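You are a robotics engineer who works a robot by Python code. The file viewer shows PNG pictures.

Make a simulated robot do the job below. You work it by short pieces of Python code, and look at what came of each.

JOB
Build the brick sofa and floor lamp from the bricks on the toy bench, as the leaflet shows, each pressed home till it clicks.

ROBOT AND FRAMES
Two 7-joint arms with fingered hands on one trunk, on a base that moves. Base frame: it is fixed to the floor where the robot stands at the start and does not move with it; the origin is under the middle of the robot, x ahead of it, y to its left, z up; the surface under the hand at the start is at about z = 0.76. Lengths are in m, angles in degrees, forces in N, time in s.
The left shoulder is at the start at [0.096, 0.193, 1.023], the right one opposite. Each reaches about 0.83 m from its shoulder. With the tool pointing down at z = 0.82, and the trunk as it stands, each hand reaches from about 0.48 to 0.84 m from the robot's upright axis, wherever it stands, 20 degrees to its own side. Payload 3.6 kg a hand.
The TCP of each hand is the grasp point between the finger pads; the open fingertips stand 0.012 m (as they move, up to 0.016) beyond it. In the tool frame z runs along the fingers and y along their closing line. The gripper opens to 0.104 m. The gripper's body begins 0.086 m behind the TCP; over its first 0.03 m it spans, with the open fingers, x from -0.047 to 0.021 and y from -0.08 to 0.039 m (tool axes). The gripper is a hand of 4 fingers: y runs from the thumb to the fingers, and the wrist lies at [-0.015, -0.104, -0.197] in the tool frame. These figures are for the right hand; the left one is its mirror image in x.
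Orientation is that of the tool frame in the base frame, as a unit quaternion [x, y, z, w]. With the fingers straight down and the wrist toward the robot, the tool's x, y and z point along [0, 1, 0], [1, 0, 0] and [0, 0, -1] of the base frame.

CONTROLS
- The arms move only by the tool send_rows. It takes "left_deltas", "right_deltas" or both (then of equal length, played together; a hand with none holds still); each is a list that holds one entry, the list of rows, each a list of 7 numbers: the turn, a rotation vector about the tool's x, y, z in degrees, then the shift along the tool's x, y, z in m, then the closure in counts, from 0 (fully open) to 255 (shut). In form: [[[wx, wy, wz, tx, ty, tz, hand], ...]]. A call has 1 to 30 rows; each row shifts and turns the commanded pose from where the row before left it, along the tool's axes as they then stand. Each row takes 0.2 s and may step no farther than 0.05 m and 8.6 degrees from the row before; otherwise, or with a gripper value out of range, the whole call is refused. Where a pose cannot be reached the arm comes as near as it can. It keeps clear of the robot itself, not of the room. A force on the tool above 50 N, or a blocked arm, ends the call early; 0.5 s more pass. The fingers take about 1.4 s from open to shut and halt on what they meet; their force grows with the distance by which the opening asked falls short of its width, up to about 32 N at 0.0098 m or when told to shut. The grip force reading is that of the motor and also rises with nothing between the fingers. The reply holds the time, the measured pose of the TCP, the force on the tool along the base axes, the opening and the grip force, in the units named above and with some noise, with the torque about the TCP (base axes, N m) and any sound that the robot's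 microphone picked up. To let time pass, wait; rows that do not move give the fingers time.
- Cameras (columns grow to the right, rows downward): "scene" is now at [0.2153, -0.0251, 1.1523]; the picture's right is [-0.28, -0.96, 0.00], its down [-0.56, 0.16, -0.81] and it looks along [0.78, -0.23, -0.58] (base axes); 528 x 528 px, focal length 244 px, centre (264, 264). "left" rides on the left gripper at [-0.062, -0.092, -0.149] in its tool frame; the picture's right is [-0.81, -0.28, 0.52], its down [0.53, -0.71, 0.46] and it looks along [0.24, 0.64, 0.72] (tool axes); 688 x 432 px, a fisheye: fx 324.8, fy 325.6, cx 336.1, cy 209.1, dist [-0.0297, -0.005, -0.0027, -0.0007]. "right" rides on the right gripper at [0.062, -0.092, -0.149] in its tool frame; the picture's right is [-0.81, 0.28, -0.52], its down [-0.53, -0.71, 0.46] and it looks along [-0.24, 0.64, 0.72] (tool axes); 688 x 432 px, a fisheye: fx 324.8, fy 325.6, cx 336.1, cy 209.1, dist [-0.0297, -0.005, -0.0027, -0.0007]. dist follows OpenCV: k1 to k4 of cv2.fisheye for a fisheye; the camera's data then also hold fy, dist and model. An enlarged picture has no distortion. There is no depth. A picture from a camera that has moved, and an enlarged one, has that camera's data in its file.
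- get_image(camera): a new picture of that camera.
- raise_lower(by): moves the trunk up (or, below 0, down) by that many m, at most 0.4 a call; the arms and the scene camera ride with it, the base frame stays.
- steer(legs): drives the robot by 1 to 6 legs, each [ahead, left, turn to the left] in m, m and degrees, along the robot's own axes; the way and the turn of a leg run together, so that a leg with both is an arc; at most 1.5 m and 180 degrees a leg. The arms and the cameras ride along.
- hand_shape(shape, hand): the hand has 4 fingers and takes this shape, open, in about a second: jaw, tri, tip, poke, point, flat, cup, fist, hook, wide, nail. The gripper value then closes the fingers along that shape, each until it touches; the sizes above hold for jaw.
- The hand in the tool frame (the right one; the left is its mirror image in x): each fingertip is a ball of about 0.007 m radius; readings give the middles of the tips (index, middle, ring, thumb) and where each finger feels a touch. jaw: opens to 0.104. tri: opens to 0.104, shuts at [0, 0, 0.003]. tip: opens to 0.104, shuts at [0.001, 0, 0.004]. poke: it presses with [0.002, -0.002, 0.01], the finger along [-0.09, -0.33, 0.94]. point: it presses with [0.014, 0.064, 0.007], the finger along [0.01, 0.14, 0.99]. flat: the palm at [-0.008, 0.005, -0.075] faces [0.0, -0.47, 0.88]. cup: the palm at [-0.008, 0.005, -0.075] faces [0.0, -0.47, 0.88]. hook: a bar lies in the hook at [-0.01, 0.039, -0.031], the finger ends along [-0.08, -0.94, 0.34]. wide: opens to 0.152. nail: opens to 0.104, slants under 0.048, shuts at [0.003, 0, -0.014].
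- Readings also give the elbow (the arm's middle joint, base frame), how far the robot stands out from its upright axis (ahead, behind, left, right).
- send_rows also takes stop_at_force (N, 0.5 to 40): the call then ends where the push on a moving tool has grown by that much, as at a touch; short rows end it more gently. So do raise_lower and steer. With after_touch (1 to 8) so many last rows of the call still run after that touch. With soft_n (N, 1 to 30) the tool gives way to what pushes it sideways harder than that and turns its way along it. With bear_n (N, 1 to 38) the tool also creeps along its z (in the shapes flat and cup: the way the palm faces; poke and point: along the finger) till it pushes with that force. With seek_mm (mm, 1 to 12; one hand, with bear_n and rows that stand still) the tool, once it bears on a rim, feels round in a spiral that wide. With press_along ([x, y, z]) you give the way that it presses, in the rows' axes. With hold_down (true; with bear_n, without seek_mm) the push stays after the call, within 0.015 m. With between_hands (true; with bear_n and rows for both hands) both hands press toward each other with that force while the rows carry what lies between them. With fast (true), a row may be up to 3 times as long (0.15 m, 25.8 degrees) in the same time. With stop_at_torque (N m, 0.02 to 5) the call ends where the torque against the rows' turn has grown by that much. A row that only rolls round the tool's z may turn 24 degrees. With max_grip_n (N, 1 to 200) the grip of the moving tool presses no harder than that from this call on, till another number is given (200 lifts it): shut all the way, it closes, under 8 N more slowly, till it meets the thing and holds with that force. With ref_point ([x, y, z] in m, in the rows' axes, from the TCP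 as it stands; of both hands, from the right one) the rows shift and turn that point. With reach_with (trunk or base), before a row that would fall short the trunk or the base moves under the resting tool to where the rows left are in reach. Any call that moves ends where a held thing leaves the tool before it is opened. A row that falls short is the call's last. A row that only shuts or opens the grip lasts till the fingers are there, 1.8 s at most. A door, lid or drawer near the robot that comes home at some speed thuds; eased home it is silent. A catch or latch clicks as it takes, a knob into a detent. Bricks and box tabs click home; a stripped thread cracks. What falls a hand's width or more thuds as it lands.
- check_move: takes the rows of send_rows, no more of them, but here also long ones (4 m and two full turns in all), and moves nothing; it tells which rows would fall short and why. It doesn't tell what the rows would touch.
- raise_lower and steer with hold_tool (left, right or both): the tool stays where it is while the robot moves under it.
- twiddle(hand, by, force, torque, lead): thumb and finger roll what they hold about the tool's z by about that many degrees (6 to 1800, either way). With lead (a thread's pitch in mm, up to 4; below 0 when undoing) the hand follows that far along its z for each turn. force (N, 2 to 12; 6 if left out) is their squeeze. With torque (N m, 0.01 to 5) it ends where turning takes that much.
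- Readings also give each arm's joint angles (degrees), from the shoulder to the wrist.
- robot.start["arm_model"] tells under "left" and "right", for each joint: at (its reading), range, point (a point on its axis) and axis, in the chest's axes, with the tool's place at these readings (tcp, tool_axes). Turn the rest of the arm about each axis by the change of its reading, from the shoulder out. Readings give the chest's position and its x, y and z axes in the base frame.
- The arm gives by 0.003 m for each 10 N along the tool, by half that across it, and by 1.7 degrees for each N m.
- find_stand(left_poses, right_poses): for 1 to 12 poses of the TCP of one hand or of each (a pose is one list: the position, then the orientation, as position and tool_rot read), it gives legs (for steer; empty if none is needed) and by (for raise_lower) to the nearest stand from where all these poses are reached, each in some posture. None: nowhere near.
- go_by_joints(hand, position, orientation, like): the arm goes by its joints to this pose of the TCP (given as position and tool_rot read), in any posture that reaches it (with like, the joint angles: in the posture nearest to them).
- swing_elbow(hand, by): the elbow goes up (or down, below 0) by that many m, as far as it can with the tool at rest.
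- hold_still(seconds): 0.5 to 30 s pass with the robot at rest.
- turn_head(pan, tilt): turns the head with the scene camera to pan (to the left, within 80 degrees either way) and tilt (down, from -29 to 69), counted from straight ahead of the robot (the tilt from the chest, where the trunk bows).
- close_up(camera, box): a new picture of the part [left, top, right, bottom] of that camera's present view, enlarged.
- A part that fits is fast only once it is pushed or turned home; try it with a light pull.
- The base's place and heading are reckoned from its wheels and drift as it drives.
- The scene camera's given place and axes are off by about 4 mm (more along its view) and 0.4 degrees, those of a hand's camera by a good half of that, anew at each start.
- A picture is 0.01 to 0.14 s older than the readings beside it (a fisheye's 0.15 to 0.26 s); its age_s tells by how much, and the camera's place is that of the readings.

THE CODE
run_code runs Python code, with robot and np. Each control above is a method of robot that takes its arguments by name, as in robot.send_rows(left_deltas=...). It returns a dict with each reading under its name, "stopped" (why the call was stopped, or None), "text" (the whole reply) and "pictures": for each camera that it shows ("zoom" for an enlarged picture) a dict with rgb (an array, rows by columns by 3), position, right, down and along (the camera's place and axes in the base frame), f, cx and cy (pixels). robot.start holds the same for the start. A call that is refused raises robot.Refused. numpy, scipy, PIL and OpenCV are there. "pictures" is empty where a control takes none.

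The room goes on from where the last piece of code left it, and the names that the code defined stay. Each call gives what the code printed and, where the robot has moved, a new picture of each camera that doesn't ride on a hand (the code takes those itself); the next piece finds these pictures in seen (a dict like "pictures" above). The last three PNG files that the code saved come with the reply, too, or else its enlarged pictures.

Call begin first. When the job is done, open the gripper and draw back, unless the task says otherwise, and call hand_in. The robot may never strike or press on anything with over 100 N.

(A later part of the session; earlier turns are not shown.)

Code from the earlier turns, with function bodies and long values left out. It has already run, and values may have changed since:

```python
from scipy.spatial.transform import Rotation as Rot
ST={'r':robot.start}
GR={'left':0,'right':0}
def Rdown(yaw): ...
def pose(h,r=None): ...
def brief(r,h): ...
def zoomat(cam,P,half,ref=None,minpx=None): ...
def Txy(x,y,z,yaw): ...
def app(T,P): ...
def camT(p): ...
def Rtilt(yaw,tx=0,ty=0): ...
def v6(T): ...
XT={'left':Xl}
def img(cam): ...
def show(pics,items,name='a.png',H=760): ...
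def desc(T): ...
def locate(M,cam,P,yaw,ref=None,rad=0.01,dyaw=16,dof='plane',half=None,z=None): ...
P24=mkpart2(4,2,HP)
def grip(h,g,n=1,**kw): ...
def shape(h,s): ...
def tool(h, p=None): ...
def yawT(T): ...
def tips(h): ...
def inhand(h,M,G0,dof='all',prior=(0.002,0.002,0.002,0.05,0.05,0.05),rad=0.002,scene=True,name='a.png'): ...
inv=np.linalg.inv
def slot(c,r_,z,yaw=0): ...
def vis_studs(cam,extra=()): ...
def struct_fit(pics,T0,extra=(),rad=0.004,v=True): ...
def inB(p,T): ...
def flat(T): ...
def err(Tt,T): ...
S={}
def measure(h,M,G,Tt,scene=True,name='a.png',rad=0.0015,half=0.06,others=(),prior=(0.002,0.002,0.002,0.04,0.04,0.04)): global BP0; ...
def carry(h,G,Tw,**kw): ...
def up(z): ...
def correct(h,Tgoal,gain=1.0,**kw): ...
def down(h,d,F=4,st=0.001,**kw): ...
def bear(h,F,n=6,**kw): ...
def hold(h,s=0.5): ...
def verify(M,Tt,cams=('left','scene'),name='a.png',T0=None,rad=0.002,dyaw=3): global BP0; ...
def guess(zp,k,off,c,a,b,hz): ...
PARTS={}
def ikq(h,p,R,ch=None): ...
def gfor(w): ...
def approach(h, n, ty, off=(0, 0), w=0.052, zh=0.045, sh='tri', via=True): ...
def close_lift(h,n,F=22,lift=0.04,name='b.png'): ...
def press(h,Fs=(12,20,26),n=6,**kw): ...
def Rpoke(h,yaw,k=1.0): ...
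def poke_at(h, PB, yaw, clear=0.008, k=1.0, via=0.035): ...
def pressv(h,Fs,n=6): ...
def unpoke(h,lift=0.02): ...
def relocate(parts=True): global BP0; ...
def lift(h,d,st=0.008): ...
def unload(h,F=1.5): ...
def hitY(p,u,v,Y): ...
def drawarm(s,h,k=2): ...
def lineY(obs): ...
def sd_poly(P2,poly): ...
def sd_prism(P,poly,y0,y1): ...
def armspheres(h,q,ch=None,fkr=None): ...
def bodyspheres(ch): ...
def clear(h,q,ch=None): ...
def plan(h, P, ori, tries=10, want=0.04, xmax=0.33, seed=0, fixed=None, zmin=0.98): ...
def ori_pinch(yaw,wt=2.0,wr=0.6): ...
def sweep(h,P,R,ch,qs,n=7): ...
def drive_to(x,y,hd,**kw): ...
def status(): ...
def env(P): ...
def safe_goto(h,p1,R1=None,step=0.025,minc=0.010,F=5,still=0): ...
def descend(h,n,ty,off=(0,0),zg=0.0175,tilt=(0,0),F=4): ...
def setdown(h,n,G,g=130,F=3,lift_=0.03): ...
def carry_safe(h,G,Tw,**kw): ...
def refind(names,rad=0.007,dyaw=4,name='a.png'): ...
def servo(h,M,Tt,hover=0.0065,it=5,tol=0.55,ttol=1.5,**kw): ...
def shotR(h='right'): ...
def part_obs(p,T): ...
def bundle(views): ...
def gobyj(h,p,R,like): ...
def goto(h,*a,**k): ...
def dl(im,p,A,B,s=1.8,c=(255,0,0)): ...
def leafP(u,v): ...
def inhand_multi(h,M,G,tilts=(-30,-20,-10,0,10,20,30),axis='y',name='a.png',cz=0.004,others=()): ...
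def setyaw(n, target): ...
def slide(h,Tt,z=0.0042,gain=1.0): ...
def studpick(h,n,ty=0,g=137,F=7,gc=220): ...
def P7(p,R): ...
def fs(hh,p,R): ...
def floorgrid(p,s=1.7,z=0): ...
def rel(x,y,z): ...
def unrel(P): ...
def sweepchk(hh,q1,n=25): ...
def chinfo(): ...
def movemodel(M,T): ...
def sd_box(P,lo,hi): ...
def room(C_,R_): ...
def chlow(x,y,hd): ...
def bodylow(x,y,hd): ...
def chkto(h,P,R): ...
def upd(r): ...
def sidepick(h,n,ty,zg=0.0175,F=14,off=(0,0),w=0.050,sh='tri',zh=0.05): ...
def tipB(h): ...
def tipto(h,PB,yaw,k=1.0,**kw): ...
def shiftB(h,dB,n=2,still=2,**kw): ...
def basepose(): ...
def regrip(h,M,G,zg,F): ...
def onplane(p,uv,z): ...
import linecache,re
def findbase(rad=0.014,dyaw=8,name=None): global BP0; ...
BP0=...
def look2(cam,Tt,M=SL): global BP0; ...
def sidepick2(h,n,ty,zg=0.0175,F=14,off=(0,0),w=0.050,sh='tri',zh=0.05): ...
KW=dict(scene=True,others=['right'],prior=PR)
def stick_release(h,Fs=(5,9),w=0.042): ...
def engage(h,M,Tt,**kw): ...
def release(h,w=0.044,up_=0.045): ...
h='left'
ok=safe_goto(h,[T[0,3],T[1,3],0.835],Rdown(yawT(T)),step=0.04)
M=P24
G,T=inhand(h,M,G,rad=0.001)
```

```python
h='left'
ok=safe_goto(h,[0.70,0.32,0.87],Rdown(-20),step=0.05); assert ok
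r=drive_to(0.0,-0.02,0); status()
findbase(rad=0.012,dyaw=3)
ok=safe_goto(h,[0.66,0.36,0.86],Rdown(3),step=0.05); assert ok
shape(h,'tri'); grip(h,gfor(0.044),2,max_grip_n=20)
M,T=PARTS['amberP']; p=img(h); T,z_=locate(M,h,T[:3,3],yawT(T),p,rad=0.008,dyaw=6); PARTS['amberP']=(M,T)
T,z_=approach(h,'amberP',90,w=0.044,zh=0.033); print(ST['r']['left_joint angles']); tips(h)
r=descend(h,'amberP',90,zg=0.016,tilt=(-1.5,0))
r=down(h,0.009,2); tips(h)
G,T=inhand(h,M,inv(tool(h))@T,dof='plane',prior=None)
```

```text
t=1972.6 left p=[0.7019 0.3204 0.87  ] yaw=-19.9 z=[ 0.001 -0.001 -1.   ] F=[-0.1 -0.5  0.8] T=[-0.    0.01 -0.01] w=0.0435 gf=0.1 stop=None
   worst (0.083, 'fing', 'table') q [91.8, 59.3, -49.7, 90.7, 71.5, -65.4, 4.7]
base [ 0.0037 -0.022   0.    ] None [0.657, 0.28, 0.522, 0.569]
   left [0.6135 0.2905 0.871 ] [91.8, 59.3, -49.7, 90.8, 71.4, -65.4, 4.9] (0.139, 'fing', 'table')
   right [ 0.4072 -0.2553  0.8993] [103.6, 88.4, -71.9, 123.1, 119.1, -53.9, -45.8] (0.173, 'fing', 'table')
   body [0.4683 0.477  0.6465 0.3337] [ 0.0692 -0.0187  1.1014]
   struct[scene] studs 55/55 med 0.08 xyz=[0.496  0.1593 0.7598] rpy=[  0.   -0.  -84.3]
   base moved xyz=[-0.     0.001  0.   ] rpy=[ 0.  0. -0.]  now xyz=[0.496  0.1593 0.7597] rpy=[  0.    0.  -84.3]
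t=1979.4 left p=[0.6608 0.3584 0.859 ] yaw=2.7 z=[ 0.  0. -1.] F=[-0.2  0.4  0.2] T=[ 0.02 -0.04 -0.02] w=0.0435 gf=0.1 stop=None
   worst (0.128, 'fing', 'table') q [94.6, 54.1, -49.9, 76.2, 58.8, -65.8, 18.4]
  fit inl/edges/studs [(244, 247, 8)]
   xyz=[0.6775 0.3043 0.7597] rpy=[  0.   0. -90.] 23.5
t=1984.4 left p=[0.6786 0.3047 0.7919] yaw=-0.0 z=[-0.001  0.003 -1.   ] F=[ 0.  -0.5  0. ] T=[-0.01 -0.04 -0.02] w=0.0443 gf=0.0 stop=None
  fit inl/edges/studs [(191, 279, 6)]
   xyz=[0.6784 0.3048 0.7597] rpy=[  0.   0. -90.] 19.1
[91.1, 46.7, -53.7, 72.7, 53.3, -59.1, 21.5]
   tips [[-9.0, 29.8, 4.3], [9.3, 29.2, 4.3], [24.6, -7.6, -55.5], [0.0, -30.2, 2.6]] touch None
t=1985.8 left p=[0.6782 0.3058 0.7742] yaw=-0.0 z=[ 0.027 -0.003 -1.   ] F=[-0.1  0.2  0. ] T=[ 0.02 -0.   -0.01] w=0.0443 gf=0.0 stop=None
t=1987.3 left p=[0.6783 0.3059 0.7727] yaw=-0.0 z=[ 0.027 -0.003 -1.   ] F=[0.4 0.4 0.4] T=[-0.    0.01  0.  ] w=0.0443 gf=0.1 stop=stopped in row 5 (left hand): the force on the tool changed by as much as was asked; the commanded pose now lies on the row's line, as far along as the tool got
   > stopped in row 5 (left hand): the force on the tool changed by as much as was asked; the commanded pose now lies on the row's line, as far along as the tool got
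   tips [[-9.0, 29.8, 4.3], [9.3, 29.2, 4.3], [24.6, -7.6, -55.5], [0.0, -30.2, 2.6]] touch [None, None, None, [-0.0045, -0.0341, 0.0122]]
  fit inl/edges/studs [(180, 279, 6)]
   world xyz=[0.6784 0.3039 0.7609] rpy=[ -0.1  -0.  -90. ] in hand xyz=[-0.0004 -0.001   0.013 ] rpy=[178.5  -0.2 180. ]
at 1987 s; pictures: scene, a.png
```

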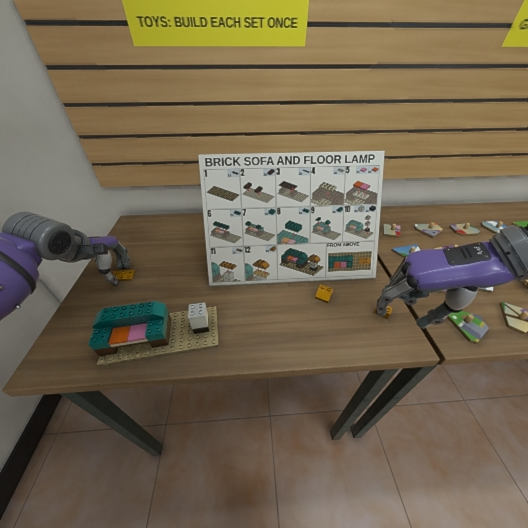

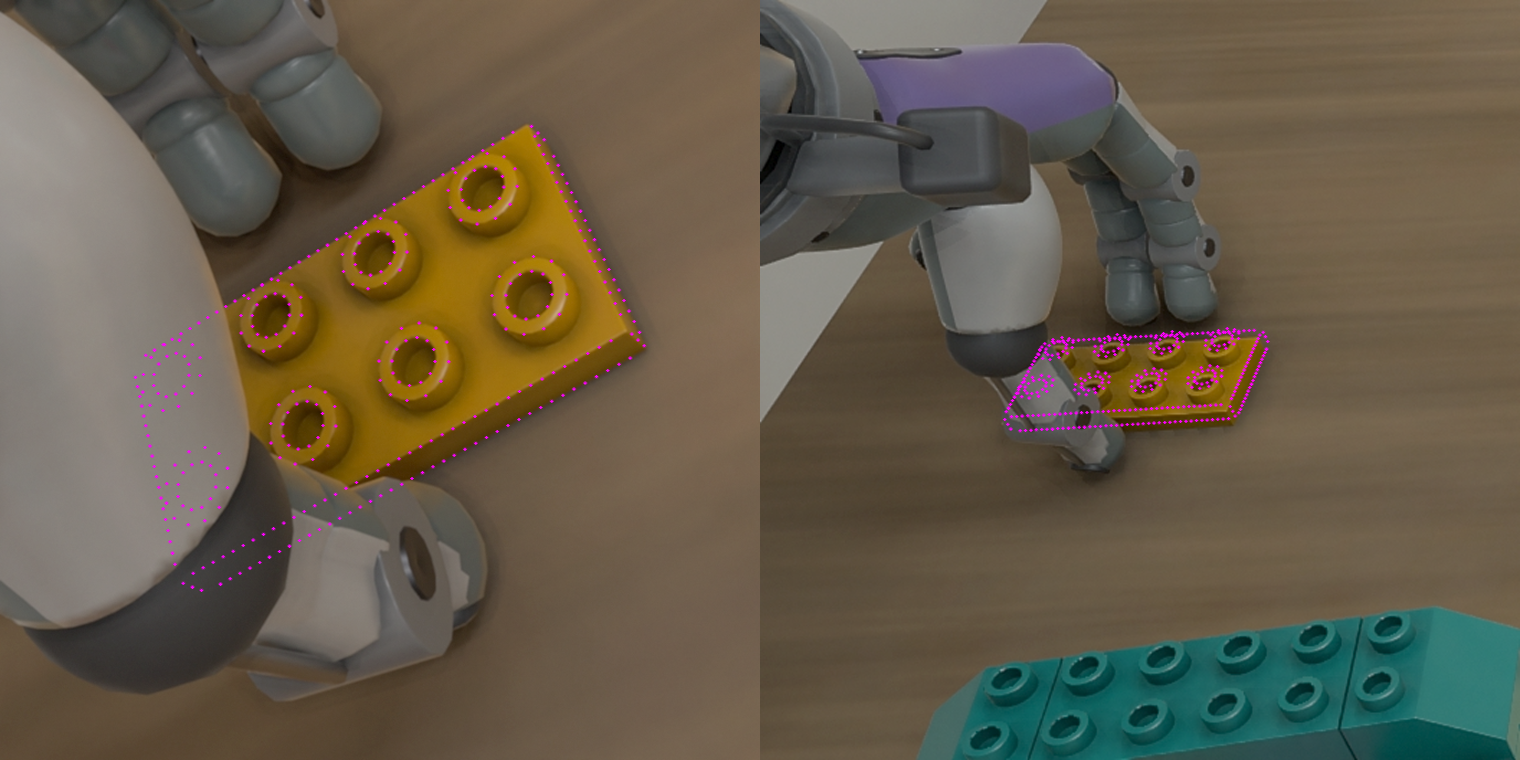

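```python
down(h,-0.003,None,0.0015); p,R=pose(h)
r=goto(h,p+[-0.0005,0,0],Rtilt(0,0.3,0),still=2)
r=down(h,0.007,2); tips(h)
r=bear(h,5,6); tips(h)
G,T=inhand(h,M,inv(tool(h))@T,dof='z',prior=None,name=None)
r=grip(h,230,4,max_grip_n=6); brief(r,h); tips(h)
G,T=inhand(h,M,G,rad=0.002,prior=(0.003,0.003,0.002,0.05,0.05,0.1),name='b.png')
S['allow_loss']=True
r=down(h,-0.007,None,0.0015); tips(h)
G,T=inhand(h,M,G,rad=0.002,prior=(0.003,0.003,0.002,0.1,0.1,0.1),name=None)
r=hold(h,8); tips(h)
G,T=inhand(h,M,G,rad=0.002,prior=(0.003,0.003,0.002,0.1,0.1,0.1)); S['G']=G; S['allow_loss']=False
```

```text
t=1987.9 left p=[0.6779 0.3047 0.7757] yaw=-0.0 z=[ 0.035 -0.005 -0.999] F=[ 0.1 -0.6 -0.4] T=[-0.   -0.01  0.02] w=0.0443 gf=0.1 stop=None
t=1988.6 left p=[0.6773 0.3048 0.7759] yaw=-0.0 z=[-0.009  0.001 -1.   ] F=[0.3 0.9 0.7] T=[ 0.02  0.01 -0.03] w=0.0443 gf=0.0 stop=None
t=1990.5 left p=[0.6781 0.3062 0.7734] yaw=-0.0 z=[-0.007 -0.    -1.   ] F=[0.2 0.3 1. ] T=[-0.01 -0.02  0.04] w=0.0444 gf=0.1 stop=stopped in row 7 (left hand): the force on the tool changed by as much as was asked; the commanded pose now lies on the row's line, as far along as the tool got
   > stopped in row 7 (left hand): the force on the tool changed by as much as was asked; the commanded pose now lies on the row's line, as far along as the tool got
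   tips [[-9.0, 28.9, 4.4], [9.3, 29.2, 4.3], [24.6, -7.6, -55.5], [0.0, -30.2, 2.6]] touch [[-0.0129, 0.0307, 0.0115], None, None, None]
t=1992.2 left p=[0.6789 0.3047 0.7727] yaw=-0.1 z=[ 0.003 -0.002 -1.   ] F=[0.1 0.5 5.4] T=[-0.07 -0.17  0.  ] w=0.043 gf=0.0 stop=None
   tips [[-8.4, 27.7, 5.2], [8.9, 30.1, 4.1], [24.6, -7.6, -55.5], [0.0, -30.2, 2.6]] touch [[-0.0119, 0.0302, 0.0122], [0.0135, 0.028, 0.0114], None, None]
  fit inl/edges/studs [(183, 279, 6)]
   world xyz=[0.6791 0.3055 0.7595] rpy=[ -0.2  -0.  -90.1] in hand xyz=[-0.0001 -0.0008  0.0131] rpy=[ 179.7   -0.1 -180. ]
t=1993.8 left p=[0.6796 0.3045 0.7728] yaw=0.1 z=[-0.003 -0.001 -1.   ] F=[ 1.9 -0.3  6.7] T=[ 0.01 -0.04  0.01] w=0.025 gf=5.2 stop=None
   tips [[-9.5, 19.6, 3.8], [7.5, 19.9, 4.0], [25.2, -7.4, -61.5], [-0.5, -21.6, 3.2]] touch [[-0.0087, 0.0161, 0.0082], [0.0094, 0.0152, 0.0055], None, [-0.0001, -0.0167, 0.0064]]
  fit inl/edges/studs [(156, 279, 5)]
   world xyz=[0.6816 0.3045 0.7587] rpy=[  0.2   0.5 -90.6] in hand xyz=[0.0002 0.0005 0.0137] rpy=[-179.7   -0.6 -179.5]
t=1995.3 left p=[0.6787 0.3052 0.7753] yaw=-0.0 z=[-0.006 -0.001 -1.   ] F=[1.  0.5 2.8] T=[-0.03  0.02  0.03] w=0.0216 gf=6.1 stop=None
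   tips [[-8.0, 15.3, 3.6], [7.8, 15.2, 3.6], [25.2, -5.0, -63.2], [-0.1, -16.2, 2.7]] touch [[-0.0079, 0.0105, 0.0062], [0.0064, 0.0136, 0.0083], None, [0.0026, -0.0159, 0.0083]]
  fit inl/edges/studs [(170, 279, 5)]
   world xyz=[0.678  0.3039 0.759 ] rpy=[  0.3   0.6 -91.1] in hand xyz=[ 0.0003 -0.0003  0.0173] rpy=[-179.3   -0.6 -179. ]
t=2003.3 left p=[0.6786 0.3055 0.7752] yaw=0.1 z=[-0.006 -0.001 -1.   ] F=[ 0.7 -0.7  1.9] T=[-0.   -0.01  0.01] w=0.0217 gf=6.1 stop=None
   tips [[-8.9, 15.2, 3.3], [7.8, 15.2, 3.6], [25.6, -3.6, -64.5], [-0.1, -16.2, 2.7]] touch [[-0.0085, 0.0101, 0.0064], [0.0062, 0.0124, 0.0099], None, [0.0031, -0.0174, 0.0085]]
  fit inl/edges/studs [(162, 279, 5)]
   world xyz=[0.6773 0.3041 0.759 ] rpy=[  0.2   0.7 -92.2] in hand xyz=[ 0.0002 -0.0009  0.0172] rpy=[-179.3   -0.7 -177.9]
at 2003 s; pictures: scene, b.png, a.png
```

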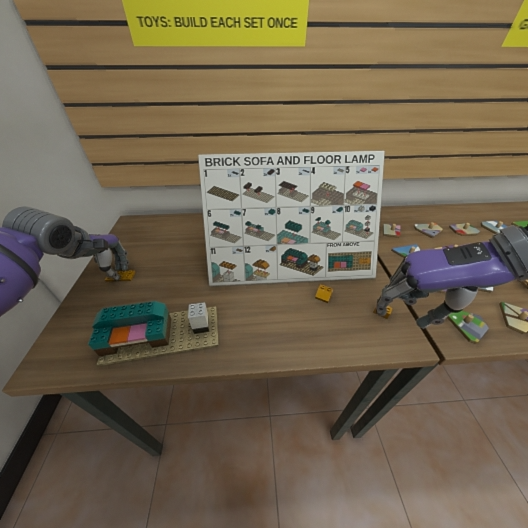

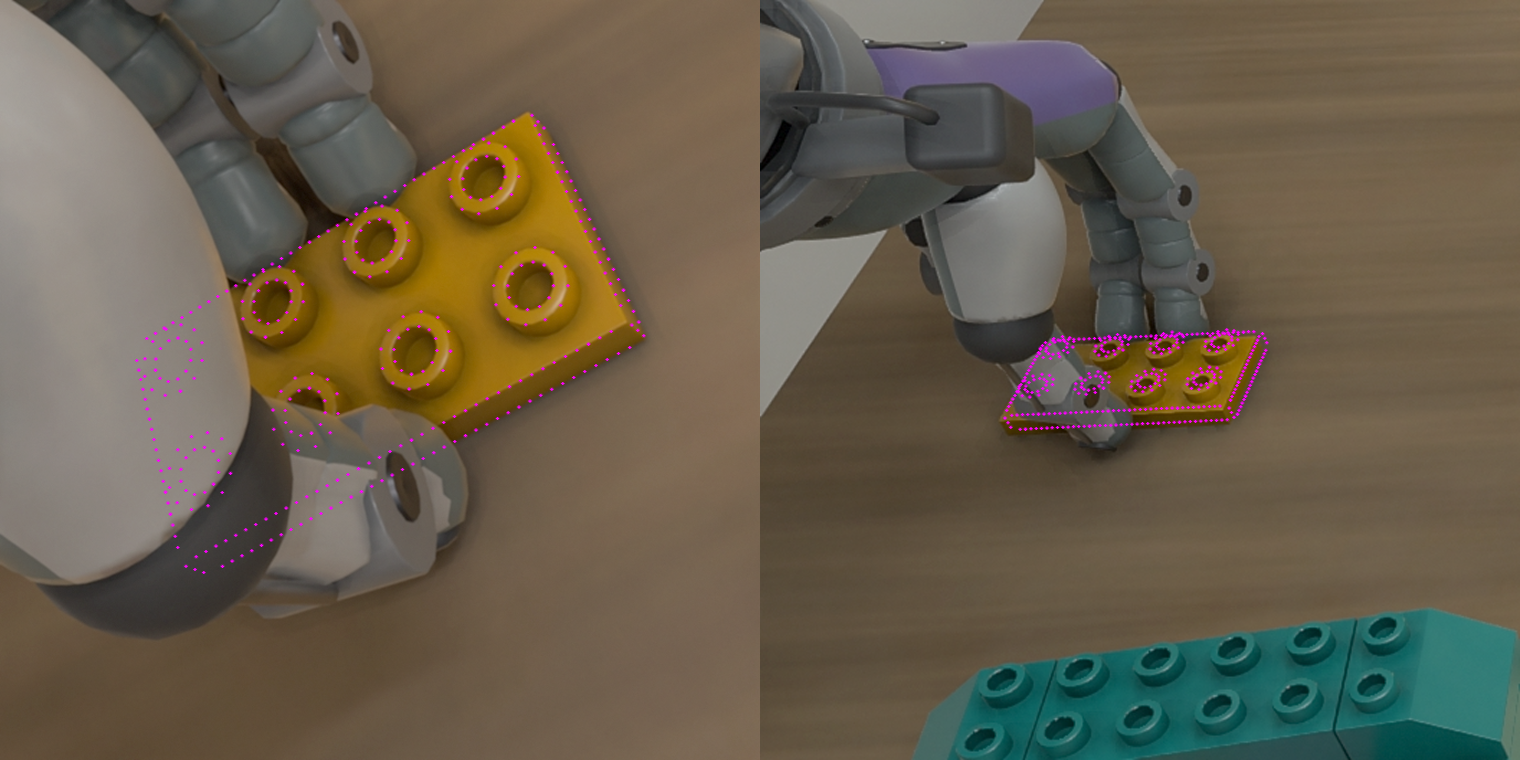

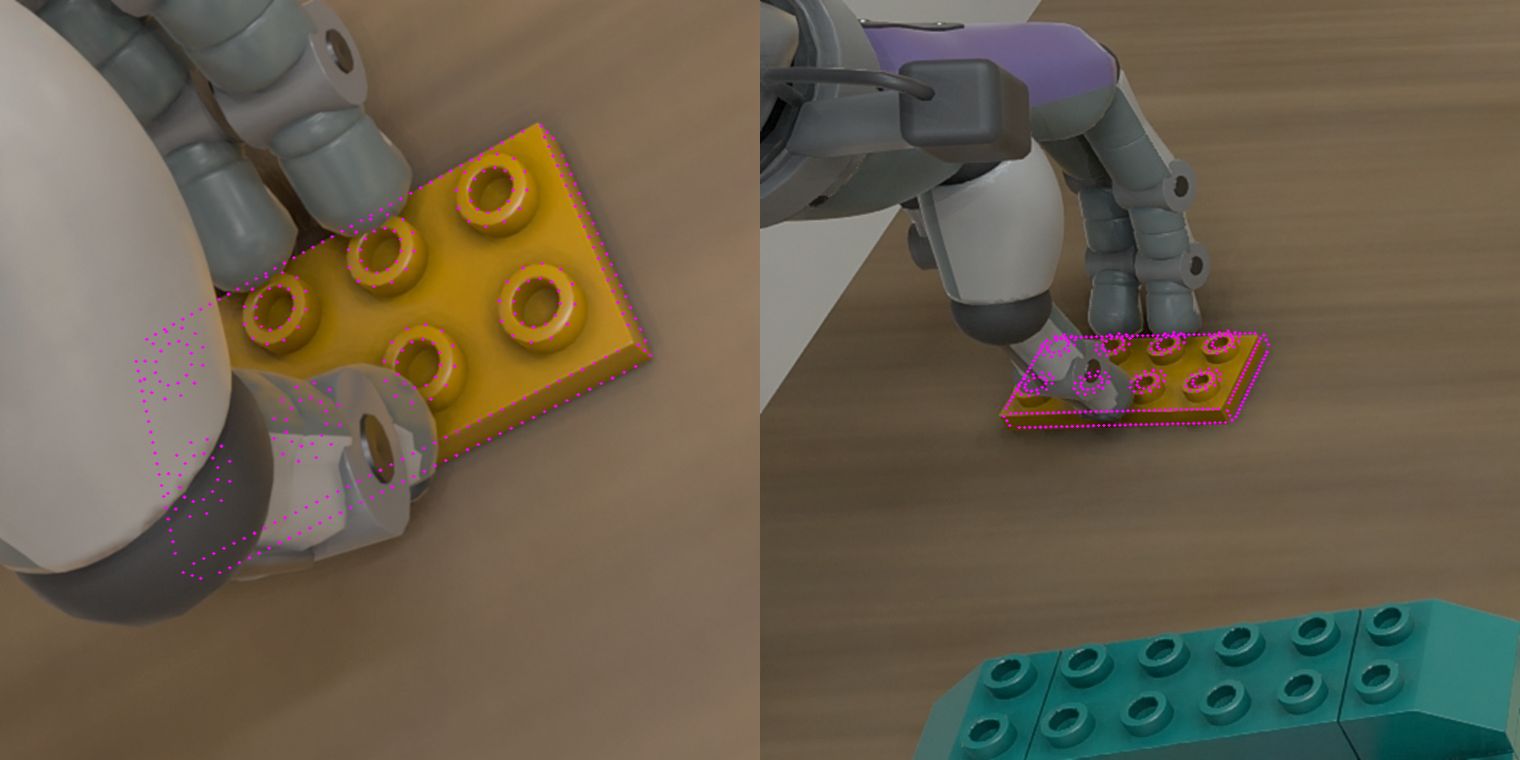

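```python
S['allow_loss']=True
r=grip(h,gfor(0.044),3,max_grip_n=20); S['allow_loss']=False
down(h,-0.01,None,0.003); lift(h,0.03)
shape(h,'nail')
for g in (145,150,155):
    r=grip(h,g,2,max_grip_n=20); print(g,r['left_grip_width']); tips(h)
r=grip(h,150,2)
M,T=PARTS['amberP']; p=img(h); T,z_=locate(M,h,T[:3,3],yawT(T),p,rad=0.005,dyaw=5); PARTS['amberP']=(M,T)
Rg=Rdown(yawT(T)+90); tp=np.array(ST['r']['left_fingertips'])[[0,3]].mean(0); print(tp)
Tn=camT(p)@inv(XT[h]); dp=Tn[:3,3]-pose(h)[0]
ok=safe_goto(h,T[:3,3]+[0,0,0.024]-Rg.apply(tp)-dp,Rg,still=2,F=3,minc=-0.02); assert ok
p=img(h); T,z_=locate(M,h,T[:3,3],yawT(T),p,rad=0.003,dyaw=2); PARTS['amberP']=(M,T)
Tn=camT(p)@inv(XT[h]); print('tips in plate frame',(app(inv(T)@Tn,np.array(ST['r']['left_fingertips'])[[0,3]])*1000).round(1))
show([zoomat(h,T[:3,3],0.05,p),zoomat('scene',T[:3,3],0.05)],[(M,T)],'b.png',700)
```

```text
t=2005.7 left p=[0.6798 0.3062 0.7847] yaw=0.1 z=[-0.006 -0.001 -1.   ] F=[-0.5 -0.3  0.1] T=[ 0.    0.   -0.01] w=0.0446 gf=0.1 stop=None
t=2006.9 left p=[0.6773 0.3056 0.8144] yaw=0.1 z=[-0.006  0.002 -1.   ] F=[-0.1 -0.6 -0.4] T=[0.02 0.01 0.03] w=0.0446 gf=0.0 stop=None
145 0.0438
   tips [[-1.1, 28.8, -13.8], [8.6, -4.2, -46.9], [24.6, -7.8, -55.9], [-0.8, -29.2, -14.8]] touch None
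150 0.0426
   tips [[-1.3, 27.9, -14.0], [8.6, -4.2, -46.9], [24.6, -7.8, -55.9], [-1.6, -28.6, -15.2]] touch None
155 0.0416
   tips [[-1.3, 27.9, -14.0], [8.6, -4.2, -46.9], [24.6, -7.8, -55.9], [-0.7, -28.4, -14.7]] touch None
  fit inl/edges/studs [(233, 279, 6)]
   xyz=[0.6776 0.3045 0.7597] rpy=[  0.    0.  -92.4] 20.2
[-0.0015 -0.0006 -0.0147]
t=2014.3 left p=[0.6767 0.3062 0.767 ] yaw=-2.5 z=[-0.002  0.001 -1.   ] F=[ 0.6  0.7 -0.1] T=[0.01 0.02 0.03] w=0.0428 gf=0.0 stop=None
   worst (0.033, 'fing', 'table') q [87.9, 45.8, -52.1, 70.3, 54.1, -55.9, 16.5]
  fit inl/edges/studs [(190, 279, 6)]
   xyz=[0.677  0.3038 0.7597] rpy=[  0.    0.  -92.5] 19.1
tips in plate frame [[ -0.2  27.9  20.4]
 [ -0.  -29.   21.9]]
at 2014 s; pictures: scene, b.png
```

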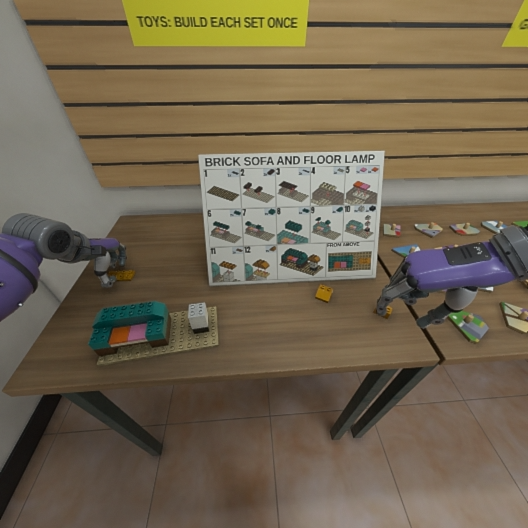

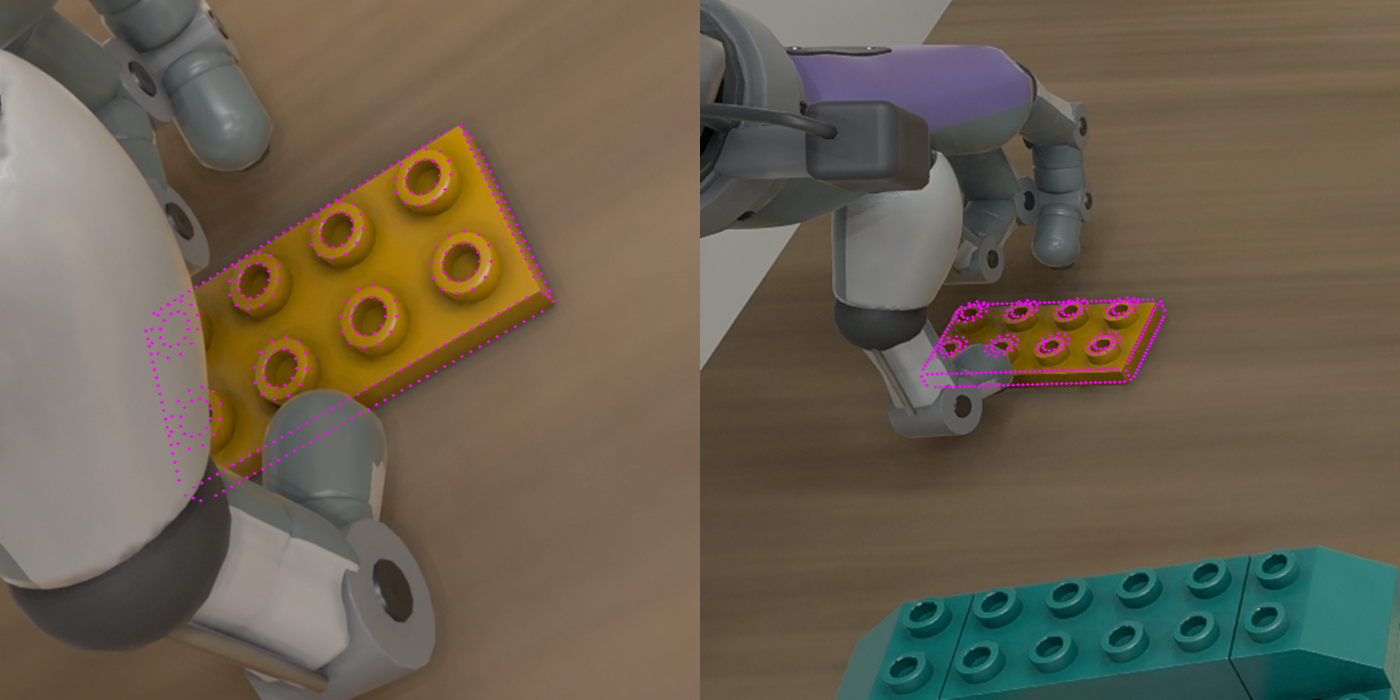

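```python
r=down(h,0.018,2.5); tips(h)
v=[float(x) for x in pose(h)[1].inv().apply([0,0,-1.0])]
r=bear(h,3,4,press_along=v); tips(h)
M,T=PARTS['amberP']; G=inv(tool(h,img(h)))@T
GR[h]=255
r=bear(h,3,8,press_along=v,max_grip_n=6); tips(h)
G,T=inhand(h,M,G,rad=0.003,prior=(0.004,0.004,0.004,0.15,0.15,0.1),name='b.png')
S['allow_loss']=True
r=down(h,-0.010,None,0.002); tips(h)
G,T=inhand(h,M,G,rad=0.003,prior=(0.004,0.004,0.004,0.15,0.15,0.1),name=None)
r=hold(h,8); tips(h)
G,T=inhand(h,M,G,rad=0.002,prior=(0.004,0.004,0.004,0.15,0.15,0.1)); S['G']=G; S['allow_loss']=False
```

```text
t=2018.2 left p=[0.6774 0.306  0.7538] yaw=-2.5 z=[ 0.  0. -1.] F=[0.3 0.5 2.5] T=[ 0.02 -0.02 -0.02] w=0.0424 gf=0.0 stop=stopped in row 17 (left hand): the force on the tool changed by as much as was asked; the commanded pose now lies on the row's line, as far along as the tool got
   > stopped in row 17 (left hand): the force on the tool changed by as much as was asked; the commanded pose now lies on the row's line, as far along as the tool got
   tips [[-1.3, 27.9, -14.0], [8.6, -4.2, -46.9], [24.6, -7.8, -55.9], [-1.7, -29.0, -15.4]] touch [[-0.0051, 0.025, -0.0059], None, None, None]
t=2019.1 left p=[0.6764 0.3058 0.7539] yaw=-2.5 z=[ 0.  0. -1.] F=[-0.6  0.5  3.4] T=[-0.04 -0.06 -0.01] w=0.0431 gf=0.1 stop=None
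   tips [[-1.3, 27.9, -14.0], [8.6, -4.2, -46.9], [24.6, -7.8, -55.9], [-1.7, -29.0, -15.4]] touch [[-0.0047, 0.0255, -0.0072], None, None, [0.0028, -0.0227, -0.0073]]
t=2021.2 left p=[0.6757 0.3056 0.7534] yaw=-2.6 z=[ 0.  0. -1.] F=[-2.  -0.   4.4] T=[ 0.    0.   -0.03] w=0.026 gf=6.2 stop=None
   tips [[-2.3, 19.7, -13.9], [8.3, -3.6, -57.5], [25.0, -6.4, -64.2], [-1.9, -23.3, -15.6]] touch [[-0.0011, 0.0155, -0.0093], None, None, [0.0001, -0.0173, -0.0101]]
  fit inl/edges/studs [(167, 279, 4)]
   world xyz=[0.6765 0.305  0.758 ] rpy=[  0.3   0.3 -93.2] in hand xyz=[-0.0005  0.0006 -0.0053] rpy=[-179.6   -0.5 -179.6]
t=2022.6 left p=[0.6773 0.3068 0.7625] yaw=-2.5 z=[ 0.002 -0.001 -1.   ] F=[-0.4 -0.2 -0.3] T=[0.01 0.   0.  ] w=0.0258 gf=6.3 stop=None
   tips [[-2.2, 20.1, -13.0], [9.3, -3.0, -57.9], [25.7, -4.8, -66.3], [-2.3, -22.6, -14.4]] touch [[0.0003, 0.0147, -0.0105], None, None, [0.0001, -0.0168, -0.0082]]
  fit inl/edges/studs [(134, 247, 4)]
   world xyz=[0.678  0.3059 0.7671] rpy=[ -0.    5.  -92.4] in hand xyz=[-0.0005  0.0004 -0.005 ] rpy=[-179.9   -5.1  179.8]
t=2030.6 left p=[0.6774 0.3068 0.7625] yaw=-2.6 z=[ 0.  0. -1.] F=[-0.5 -0.3 -0.5] T=[ 0.01 -0.    0.01] w=0.0267 gf=5.7 stop=None
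   tips [[-2.0, 19.9, -14.6], [9.3, -3.0, -57.9], [25.1, -4.6, -66.2], [-2.3, -22.6, -14.4]] touch [[0.0005, 0.0152, -0.0087], None, None, [0.0014, -0.0168, -0.0068]]
  fit inl/edges/studs [(132, 247, 4)]
   world xyz=[0.6781 0.3061 0.7666] rpy=[  3.5   7.6 -93.7] in hand xyz=[-0.0003  0.0005 -0.0045] rpy=[-176.4   -7.7 -179. ]
at 2031 s; pictures: scene, b.png, a.png
```

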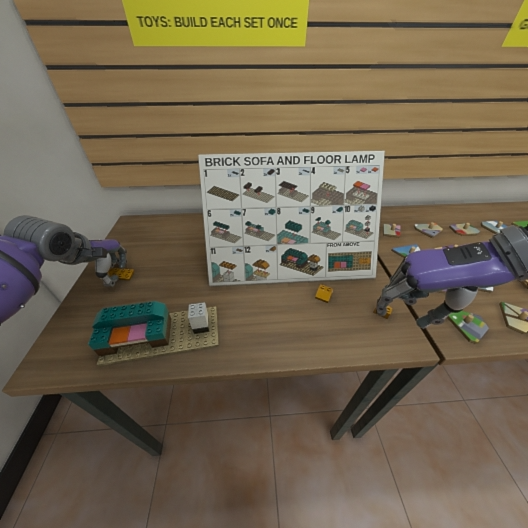

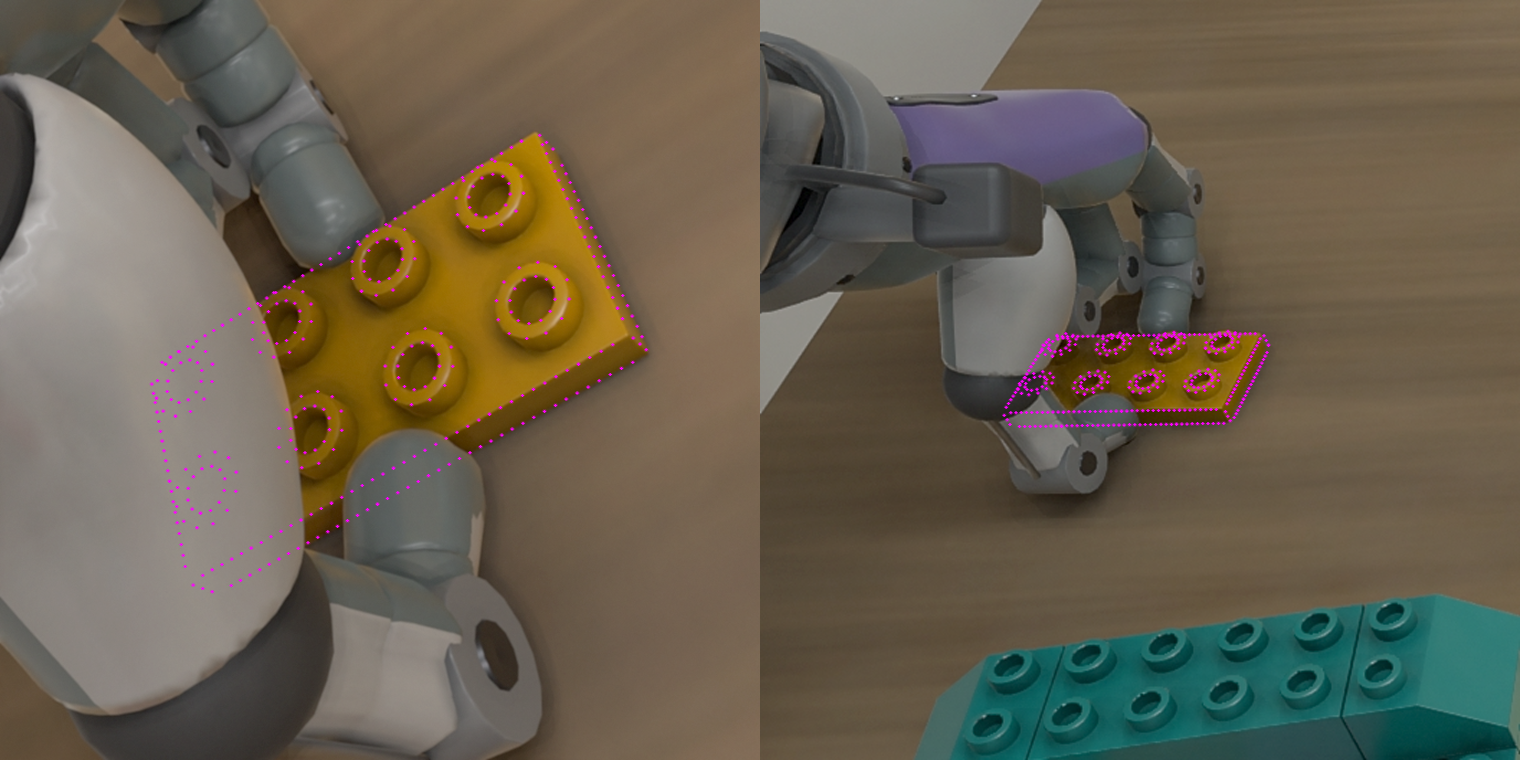

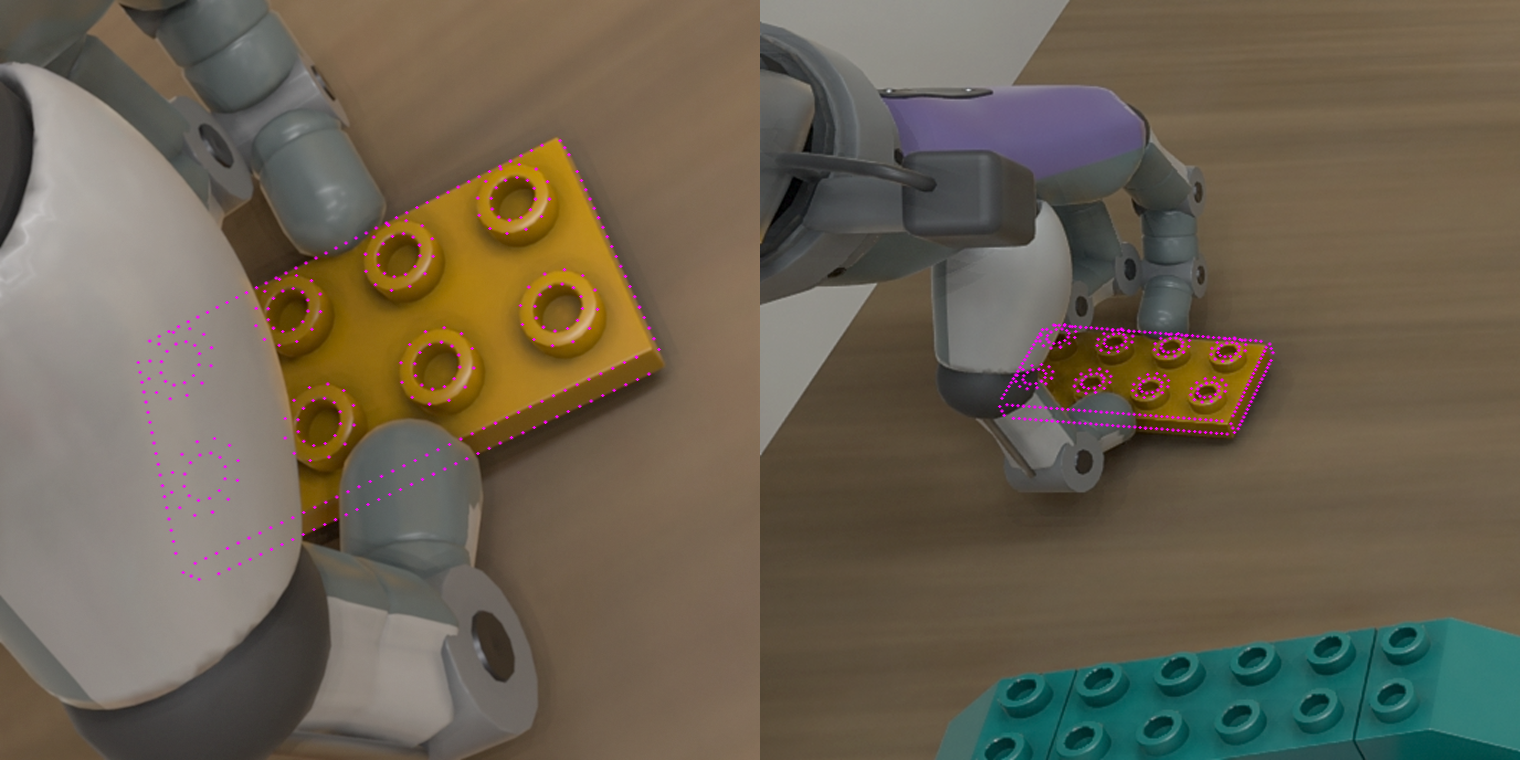

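```python
PRN=(0.004,0.004,0.004,0.15,0.15,0.1)
r=down(h,-0.008,None,0.002); tips(h)
G,T=inhand(h,M,G,rad=0.002,prior=PRN,name=None)
r=hold(h,10); tips(h)
G,T=inhand(h,M,G,rad=0.002,prior=PRN,name=None)
r=hold(h,10); tips(h)
G,T=inhand(h,M,G,rad=0.002,prior=PRN); S['G']=G
```

```text
t=2031.8 left p=[0.6772 0.3049 0.7706] yaw=-2.5 z=[ 0.  0. -1.] F=[-1.  -0.9 -0.1] T=[-0.   -0.01 -0.03] w=0.0267 gf=6.2 stop=None
   tips [[-2.0, 19.9, -14.6], [9.3, -3.0, -57.9], [25.1, -4.6, -66.2], [-2.3, -22.6, -14.4]] touch [[0.0011, 0.0145, -0.0091], None, None, [0.0023, -0.0162, -0.0075]]
  fit inl/edges/studs [(132, 247, 4)]
   world xyz=[0.6774 0.3067 0.7757] rpy=[  3.6   7.7 -93.7] in hand xyz=[-0.0002  0.0006 -0.0044] rpy=[-176.4   -7.7 -179. ]
t=2041.8 left p=[0.677  0.305  0.7705] yaw=-2.6 z=[ 0.001  0.002 -1.   ] F=[0.1 0.6 0. ] T=[0.   0.01 0.  ] w=0.0261 gf=6.2 stop=None
   tips [[-2.0, 19.9, -14.6], [9.3, -3.0, -57.9], [25.1, -4.6, -66.2], [-0.9, -22.8, -14.8]] touch [[0.0015, 0.0151, -0.0087], None, None, [0.0014, -0.0161, -0.008]]
  fit inl/edges/studs [(131, 247, 4)]
   world xyz=[0.6776 0.3069 0.7755] rpy=[  2.5   8.8 -93.3] in hand xyz=[-0.      0.0008 -0.0043] rpy=[-177.5   -8.8 -179.3]
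t=2051.8 left p=[0.6771 0.305  0.7705] yaw=-2.5 z=[ 0.  0. -1.] F=[ 1.2  0.5 -0.9] T=[-0.    0.01 -0.02] w=0.026 gf=5.7 stop=None
   tips [[-2.0, 19.9, -14.6], [9.3, -3.0, -57.9], [25.1, -4.6, -66.2], [-2.0, -22.0, -14.1]] touch [[0.0008, 0.0151, -0.0095], None, None, [0.0011, -0.017, -0.0072]]
  fit inl/edges/studs [(136, 247, 4)]
   world xyz=[0.6771 0.3068 0.7754] rpy=[  4.2   8.8 -92.8] in hand xyz=[-0.0002  0.0004 -0.0042] rpy=[-175.7   -8.9 -179.8]
at 2052 s; pictures: scene, a.png
```

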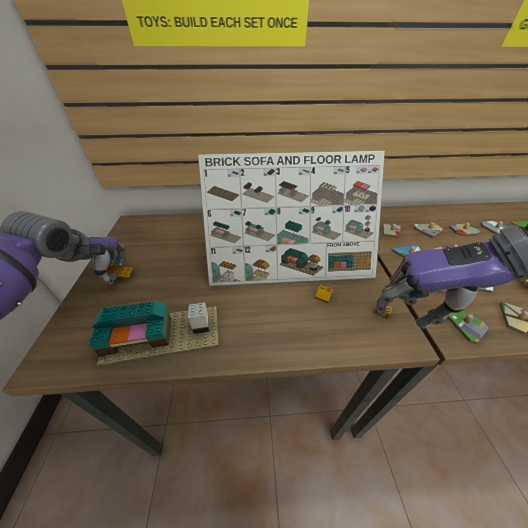

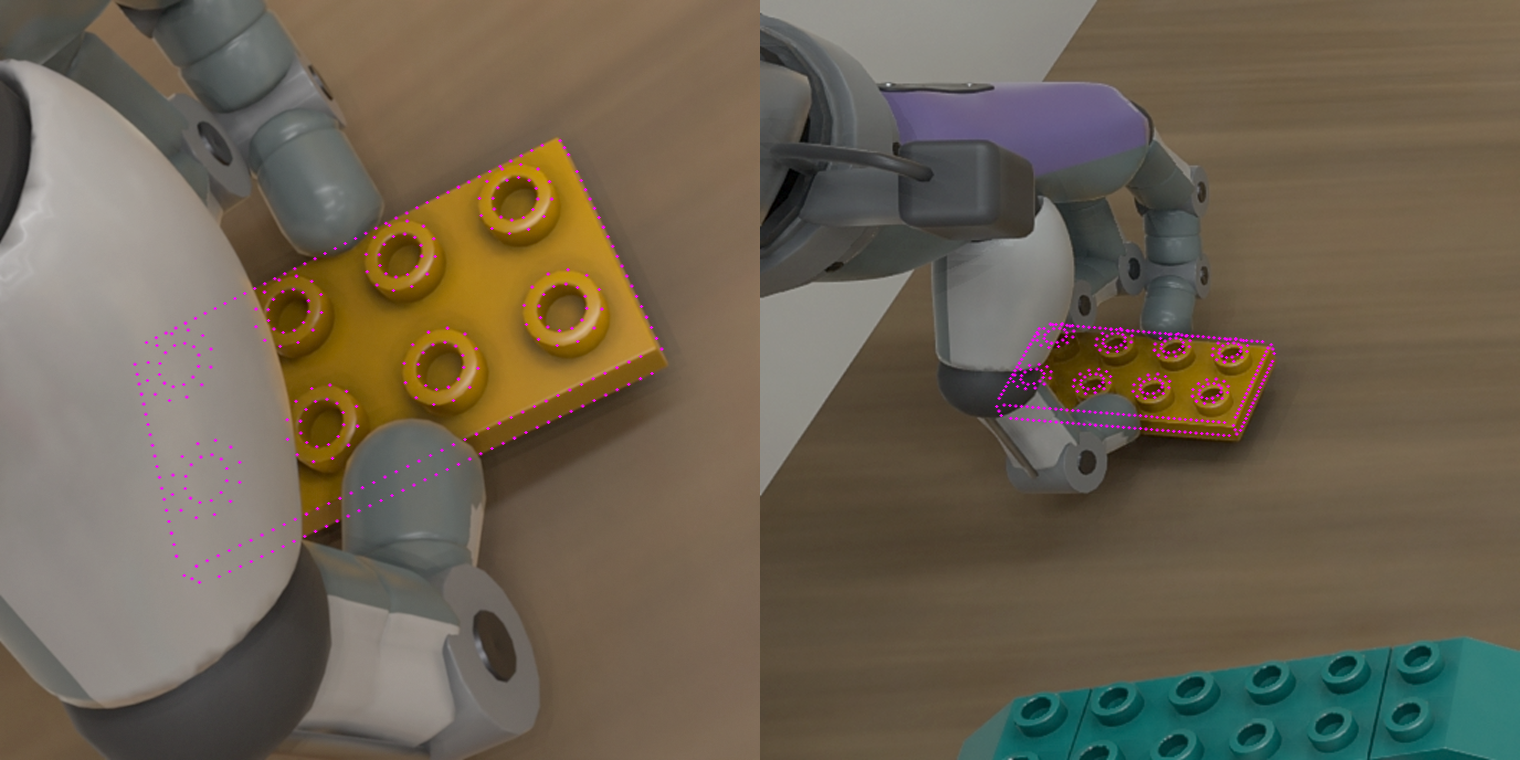

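```python
M=P24; Tt=slot(11.5,2.5,0.064,0)
Tg=BP0@Tt@inv(G); print(desc(Tg), ikq(h,Tg[:3,3],Rot.from_matrix(Tg[:3,:3])))
ok=safe_goto('right',[0.46,-0.125,0.86],Rtilt(78,-8,0),step=0.05); assert ok
r=carry(h,G,Txy(0.66,0.27,0.79,-90),step=0.008,ang=2); assert not r['stopped']; tips(h)
r=carry(h,G,Txy(0.62,0.19,0.825,-87),step=0.01,ang=2); assert not r['stopped']; tips(h)
r=carry(h,G,Txy(0.59,0.14,0.852,-85),step=0.01,ang=2,still=2); assert not r['stopped']; tips(h); status()
G,T=inhand(h,M,G,rad=0.002,prior=PRN,name=None)
r=carry(h,G,BP0@Tt@up(0.026),step=0.01,ang=2); assert not r['stopped']
r=carry(h,G,BP0@Tt@up(0.016),step=0.005,ang=2,still=2,stop_at_force=3); assert not r['stopped']; print(r['left_joint angles']); tips(h)
G,T=measure(h,M,G,Tt,name='a.png',rad=0.002,**KW)
```

```text
xyz=[0.5032 0.0792 0.8196] rpy=[-175.7    8.8   96.5] (array([ 95.,  46., -71., 124.,  42., -85.,  81.]), np.float64(0.0), 20)
t=2059.2 right p=[ 0.4614 -0.1245  0.8601] yaw=78.5 z=[ 0.028  0.134 -0.991] F=[ 1.1 -0.  -0.1] T=[-0.03  0.01 -0.03] w=0.047 gf=0.2 stop=None
   worst (0.133, 'fing', 'table') q [103.8, 60.7, -75.5, 115.7, 102.7, -51.8, -32.6]
t=2060.8 left p=[0.6591 0.2703 0.7868] yaw=0.3 z=[-0.072 -0.152 -0.986] F=[-0.5  0.5 -0.3] T=[-0.03  0.04 -0.05] w=0.0254 gf=5.5 stop=None
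   tips [[-2.8, 20.1, -12.3], [9.3, -3.0, -57.9], [25.1, -4.6, -66.2], [-2.0, -22.0, -14.1]] touch [[-0.0001, 0.0153, -0.0089], None, None, [0.0017, -0.017, -0.0073]]
t=2063.3 left p=[0.6195 0.1888 0.8197] yaw=3.1 z=[-0.062 -0.156 -0.986] F=[ 0.6 -0.4  0.5] T=[0.   0.01 0.01] w=0.0256 gf=5.9 stop=None
   tips [[-2.6, 20.1, -14.0], [9.3, -3.0, -57.9], [25.1, -4.6, -66.2], [-2.0, -22.0, -14.1]] touch [[0.0012, 0.0149, -0.009], None, None, [0.0023, -0.0174, -0.0068]]
t=2065.1 left p=[0.588  0.1417 0.8471] yaw=5.4 z=[-0.06  -0.158 -0.986] F=[ 0.   0.  -0.9] T=[-0.    0.01 -0.01] w=0.0256 gf=6.2 stop=None
   tips [[-2.6, 20.1, -14.0], [9.3, -3.0, -57.9], [25.1, -4.6, -66.2], [-2.0, -22.0, -14.1]] touch [[0.0009, 0.0144, -0.0092], None, None, [0.0019, -0.0159, -0.0069]]
   left [0.588  0.1417 0.8471] [88.9, 43.7, -51.3, 105.6, 47.1, -82.8, 56.5] (0.07, 'fing', 'leaf')
   right [ 0.461  -0.1245  0.8606] [104.0, 60.8, -75.4, 115.9, 102.8, -52.0, -32.4] (0.134, 'fing', 'table')
   body [0.4665 0.4751 0.6454 0.3325] [ 0.07   -0.0182  1.0999]
  fit inl/edges/studs [(103, 215, 4)]
   world xyz=[0.5894 0.1404 0.8525] rpy=[ -1.3   1.8 -85.6] in hand xyz=[-0.0004  0.0006 -0.0037] rpy=[-177.   -10.7 -179.3]
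t=2067.8 left p=[0.5033 0.078  0.8476] yaw=6.3 z=[-0.033 -0.191 -0.981] F=[-0.4  0.6  0.7] T=[ 0.01 -0.    0.  ] w=0.0256 gf=5.8 stop=None
t=2068.9 left p=[0.5041 0.0783 0.8347] yaw=6.3 z=[-0.036 -0.192 -0.981] F=[-0.2  0.1  0.3] T=[-0.01  0.02  0.01] w=0.0256 gf=6.3 stop=None
[82.5, 42.6, -54.4, 125.2, 38.3, -91.1, 74.0]
   tips [[-2.6, 20.1, -14.0], [9.3, -3.0, -57.9], [25.1, -4.6, -66.2], [-2.0, -22.0, -14.1]] touch [[0.0002, 0.0153, -0.0089], None, None, [0.0024, -0.017, -0.0064]]
   struct[left] studs 24/24 med 0.07 xyz=[0.498  0.1587 0.7593] rpy=[ -0.   -0.1 -84.3]
   struct[scene] studs 60/60 med 0.09 xyz=[0.4959 0.1595 0.76  ] rpy=[  0.1  -0.1 -84.4]
   struct[right] studs 48/48 med 0.10 xyz=[0.4971 0.1604 0.7601] rpy=[  0.1  -0.1 -84.3]
  fit inl/edges/studs [(95, 215, 4), (26, 247, 4), (201, 279, 7)]
   ERR mm/deg [ 1.35 -0.66 16.04 -0.58  0.44 -0.07]  in hand xyz=[-0.0007 -0.0001 -0.0047] rpy=[-177.4  -11.1 -179.4]
at 2069 s; pictures: scene, a.png
```

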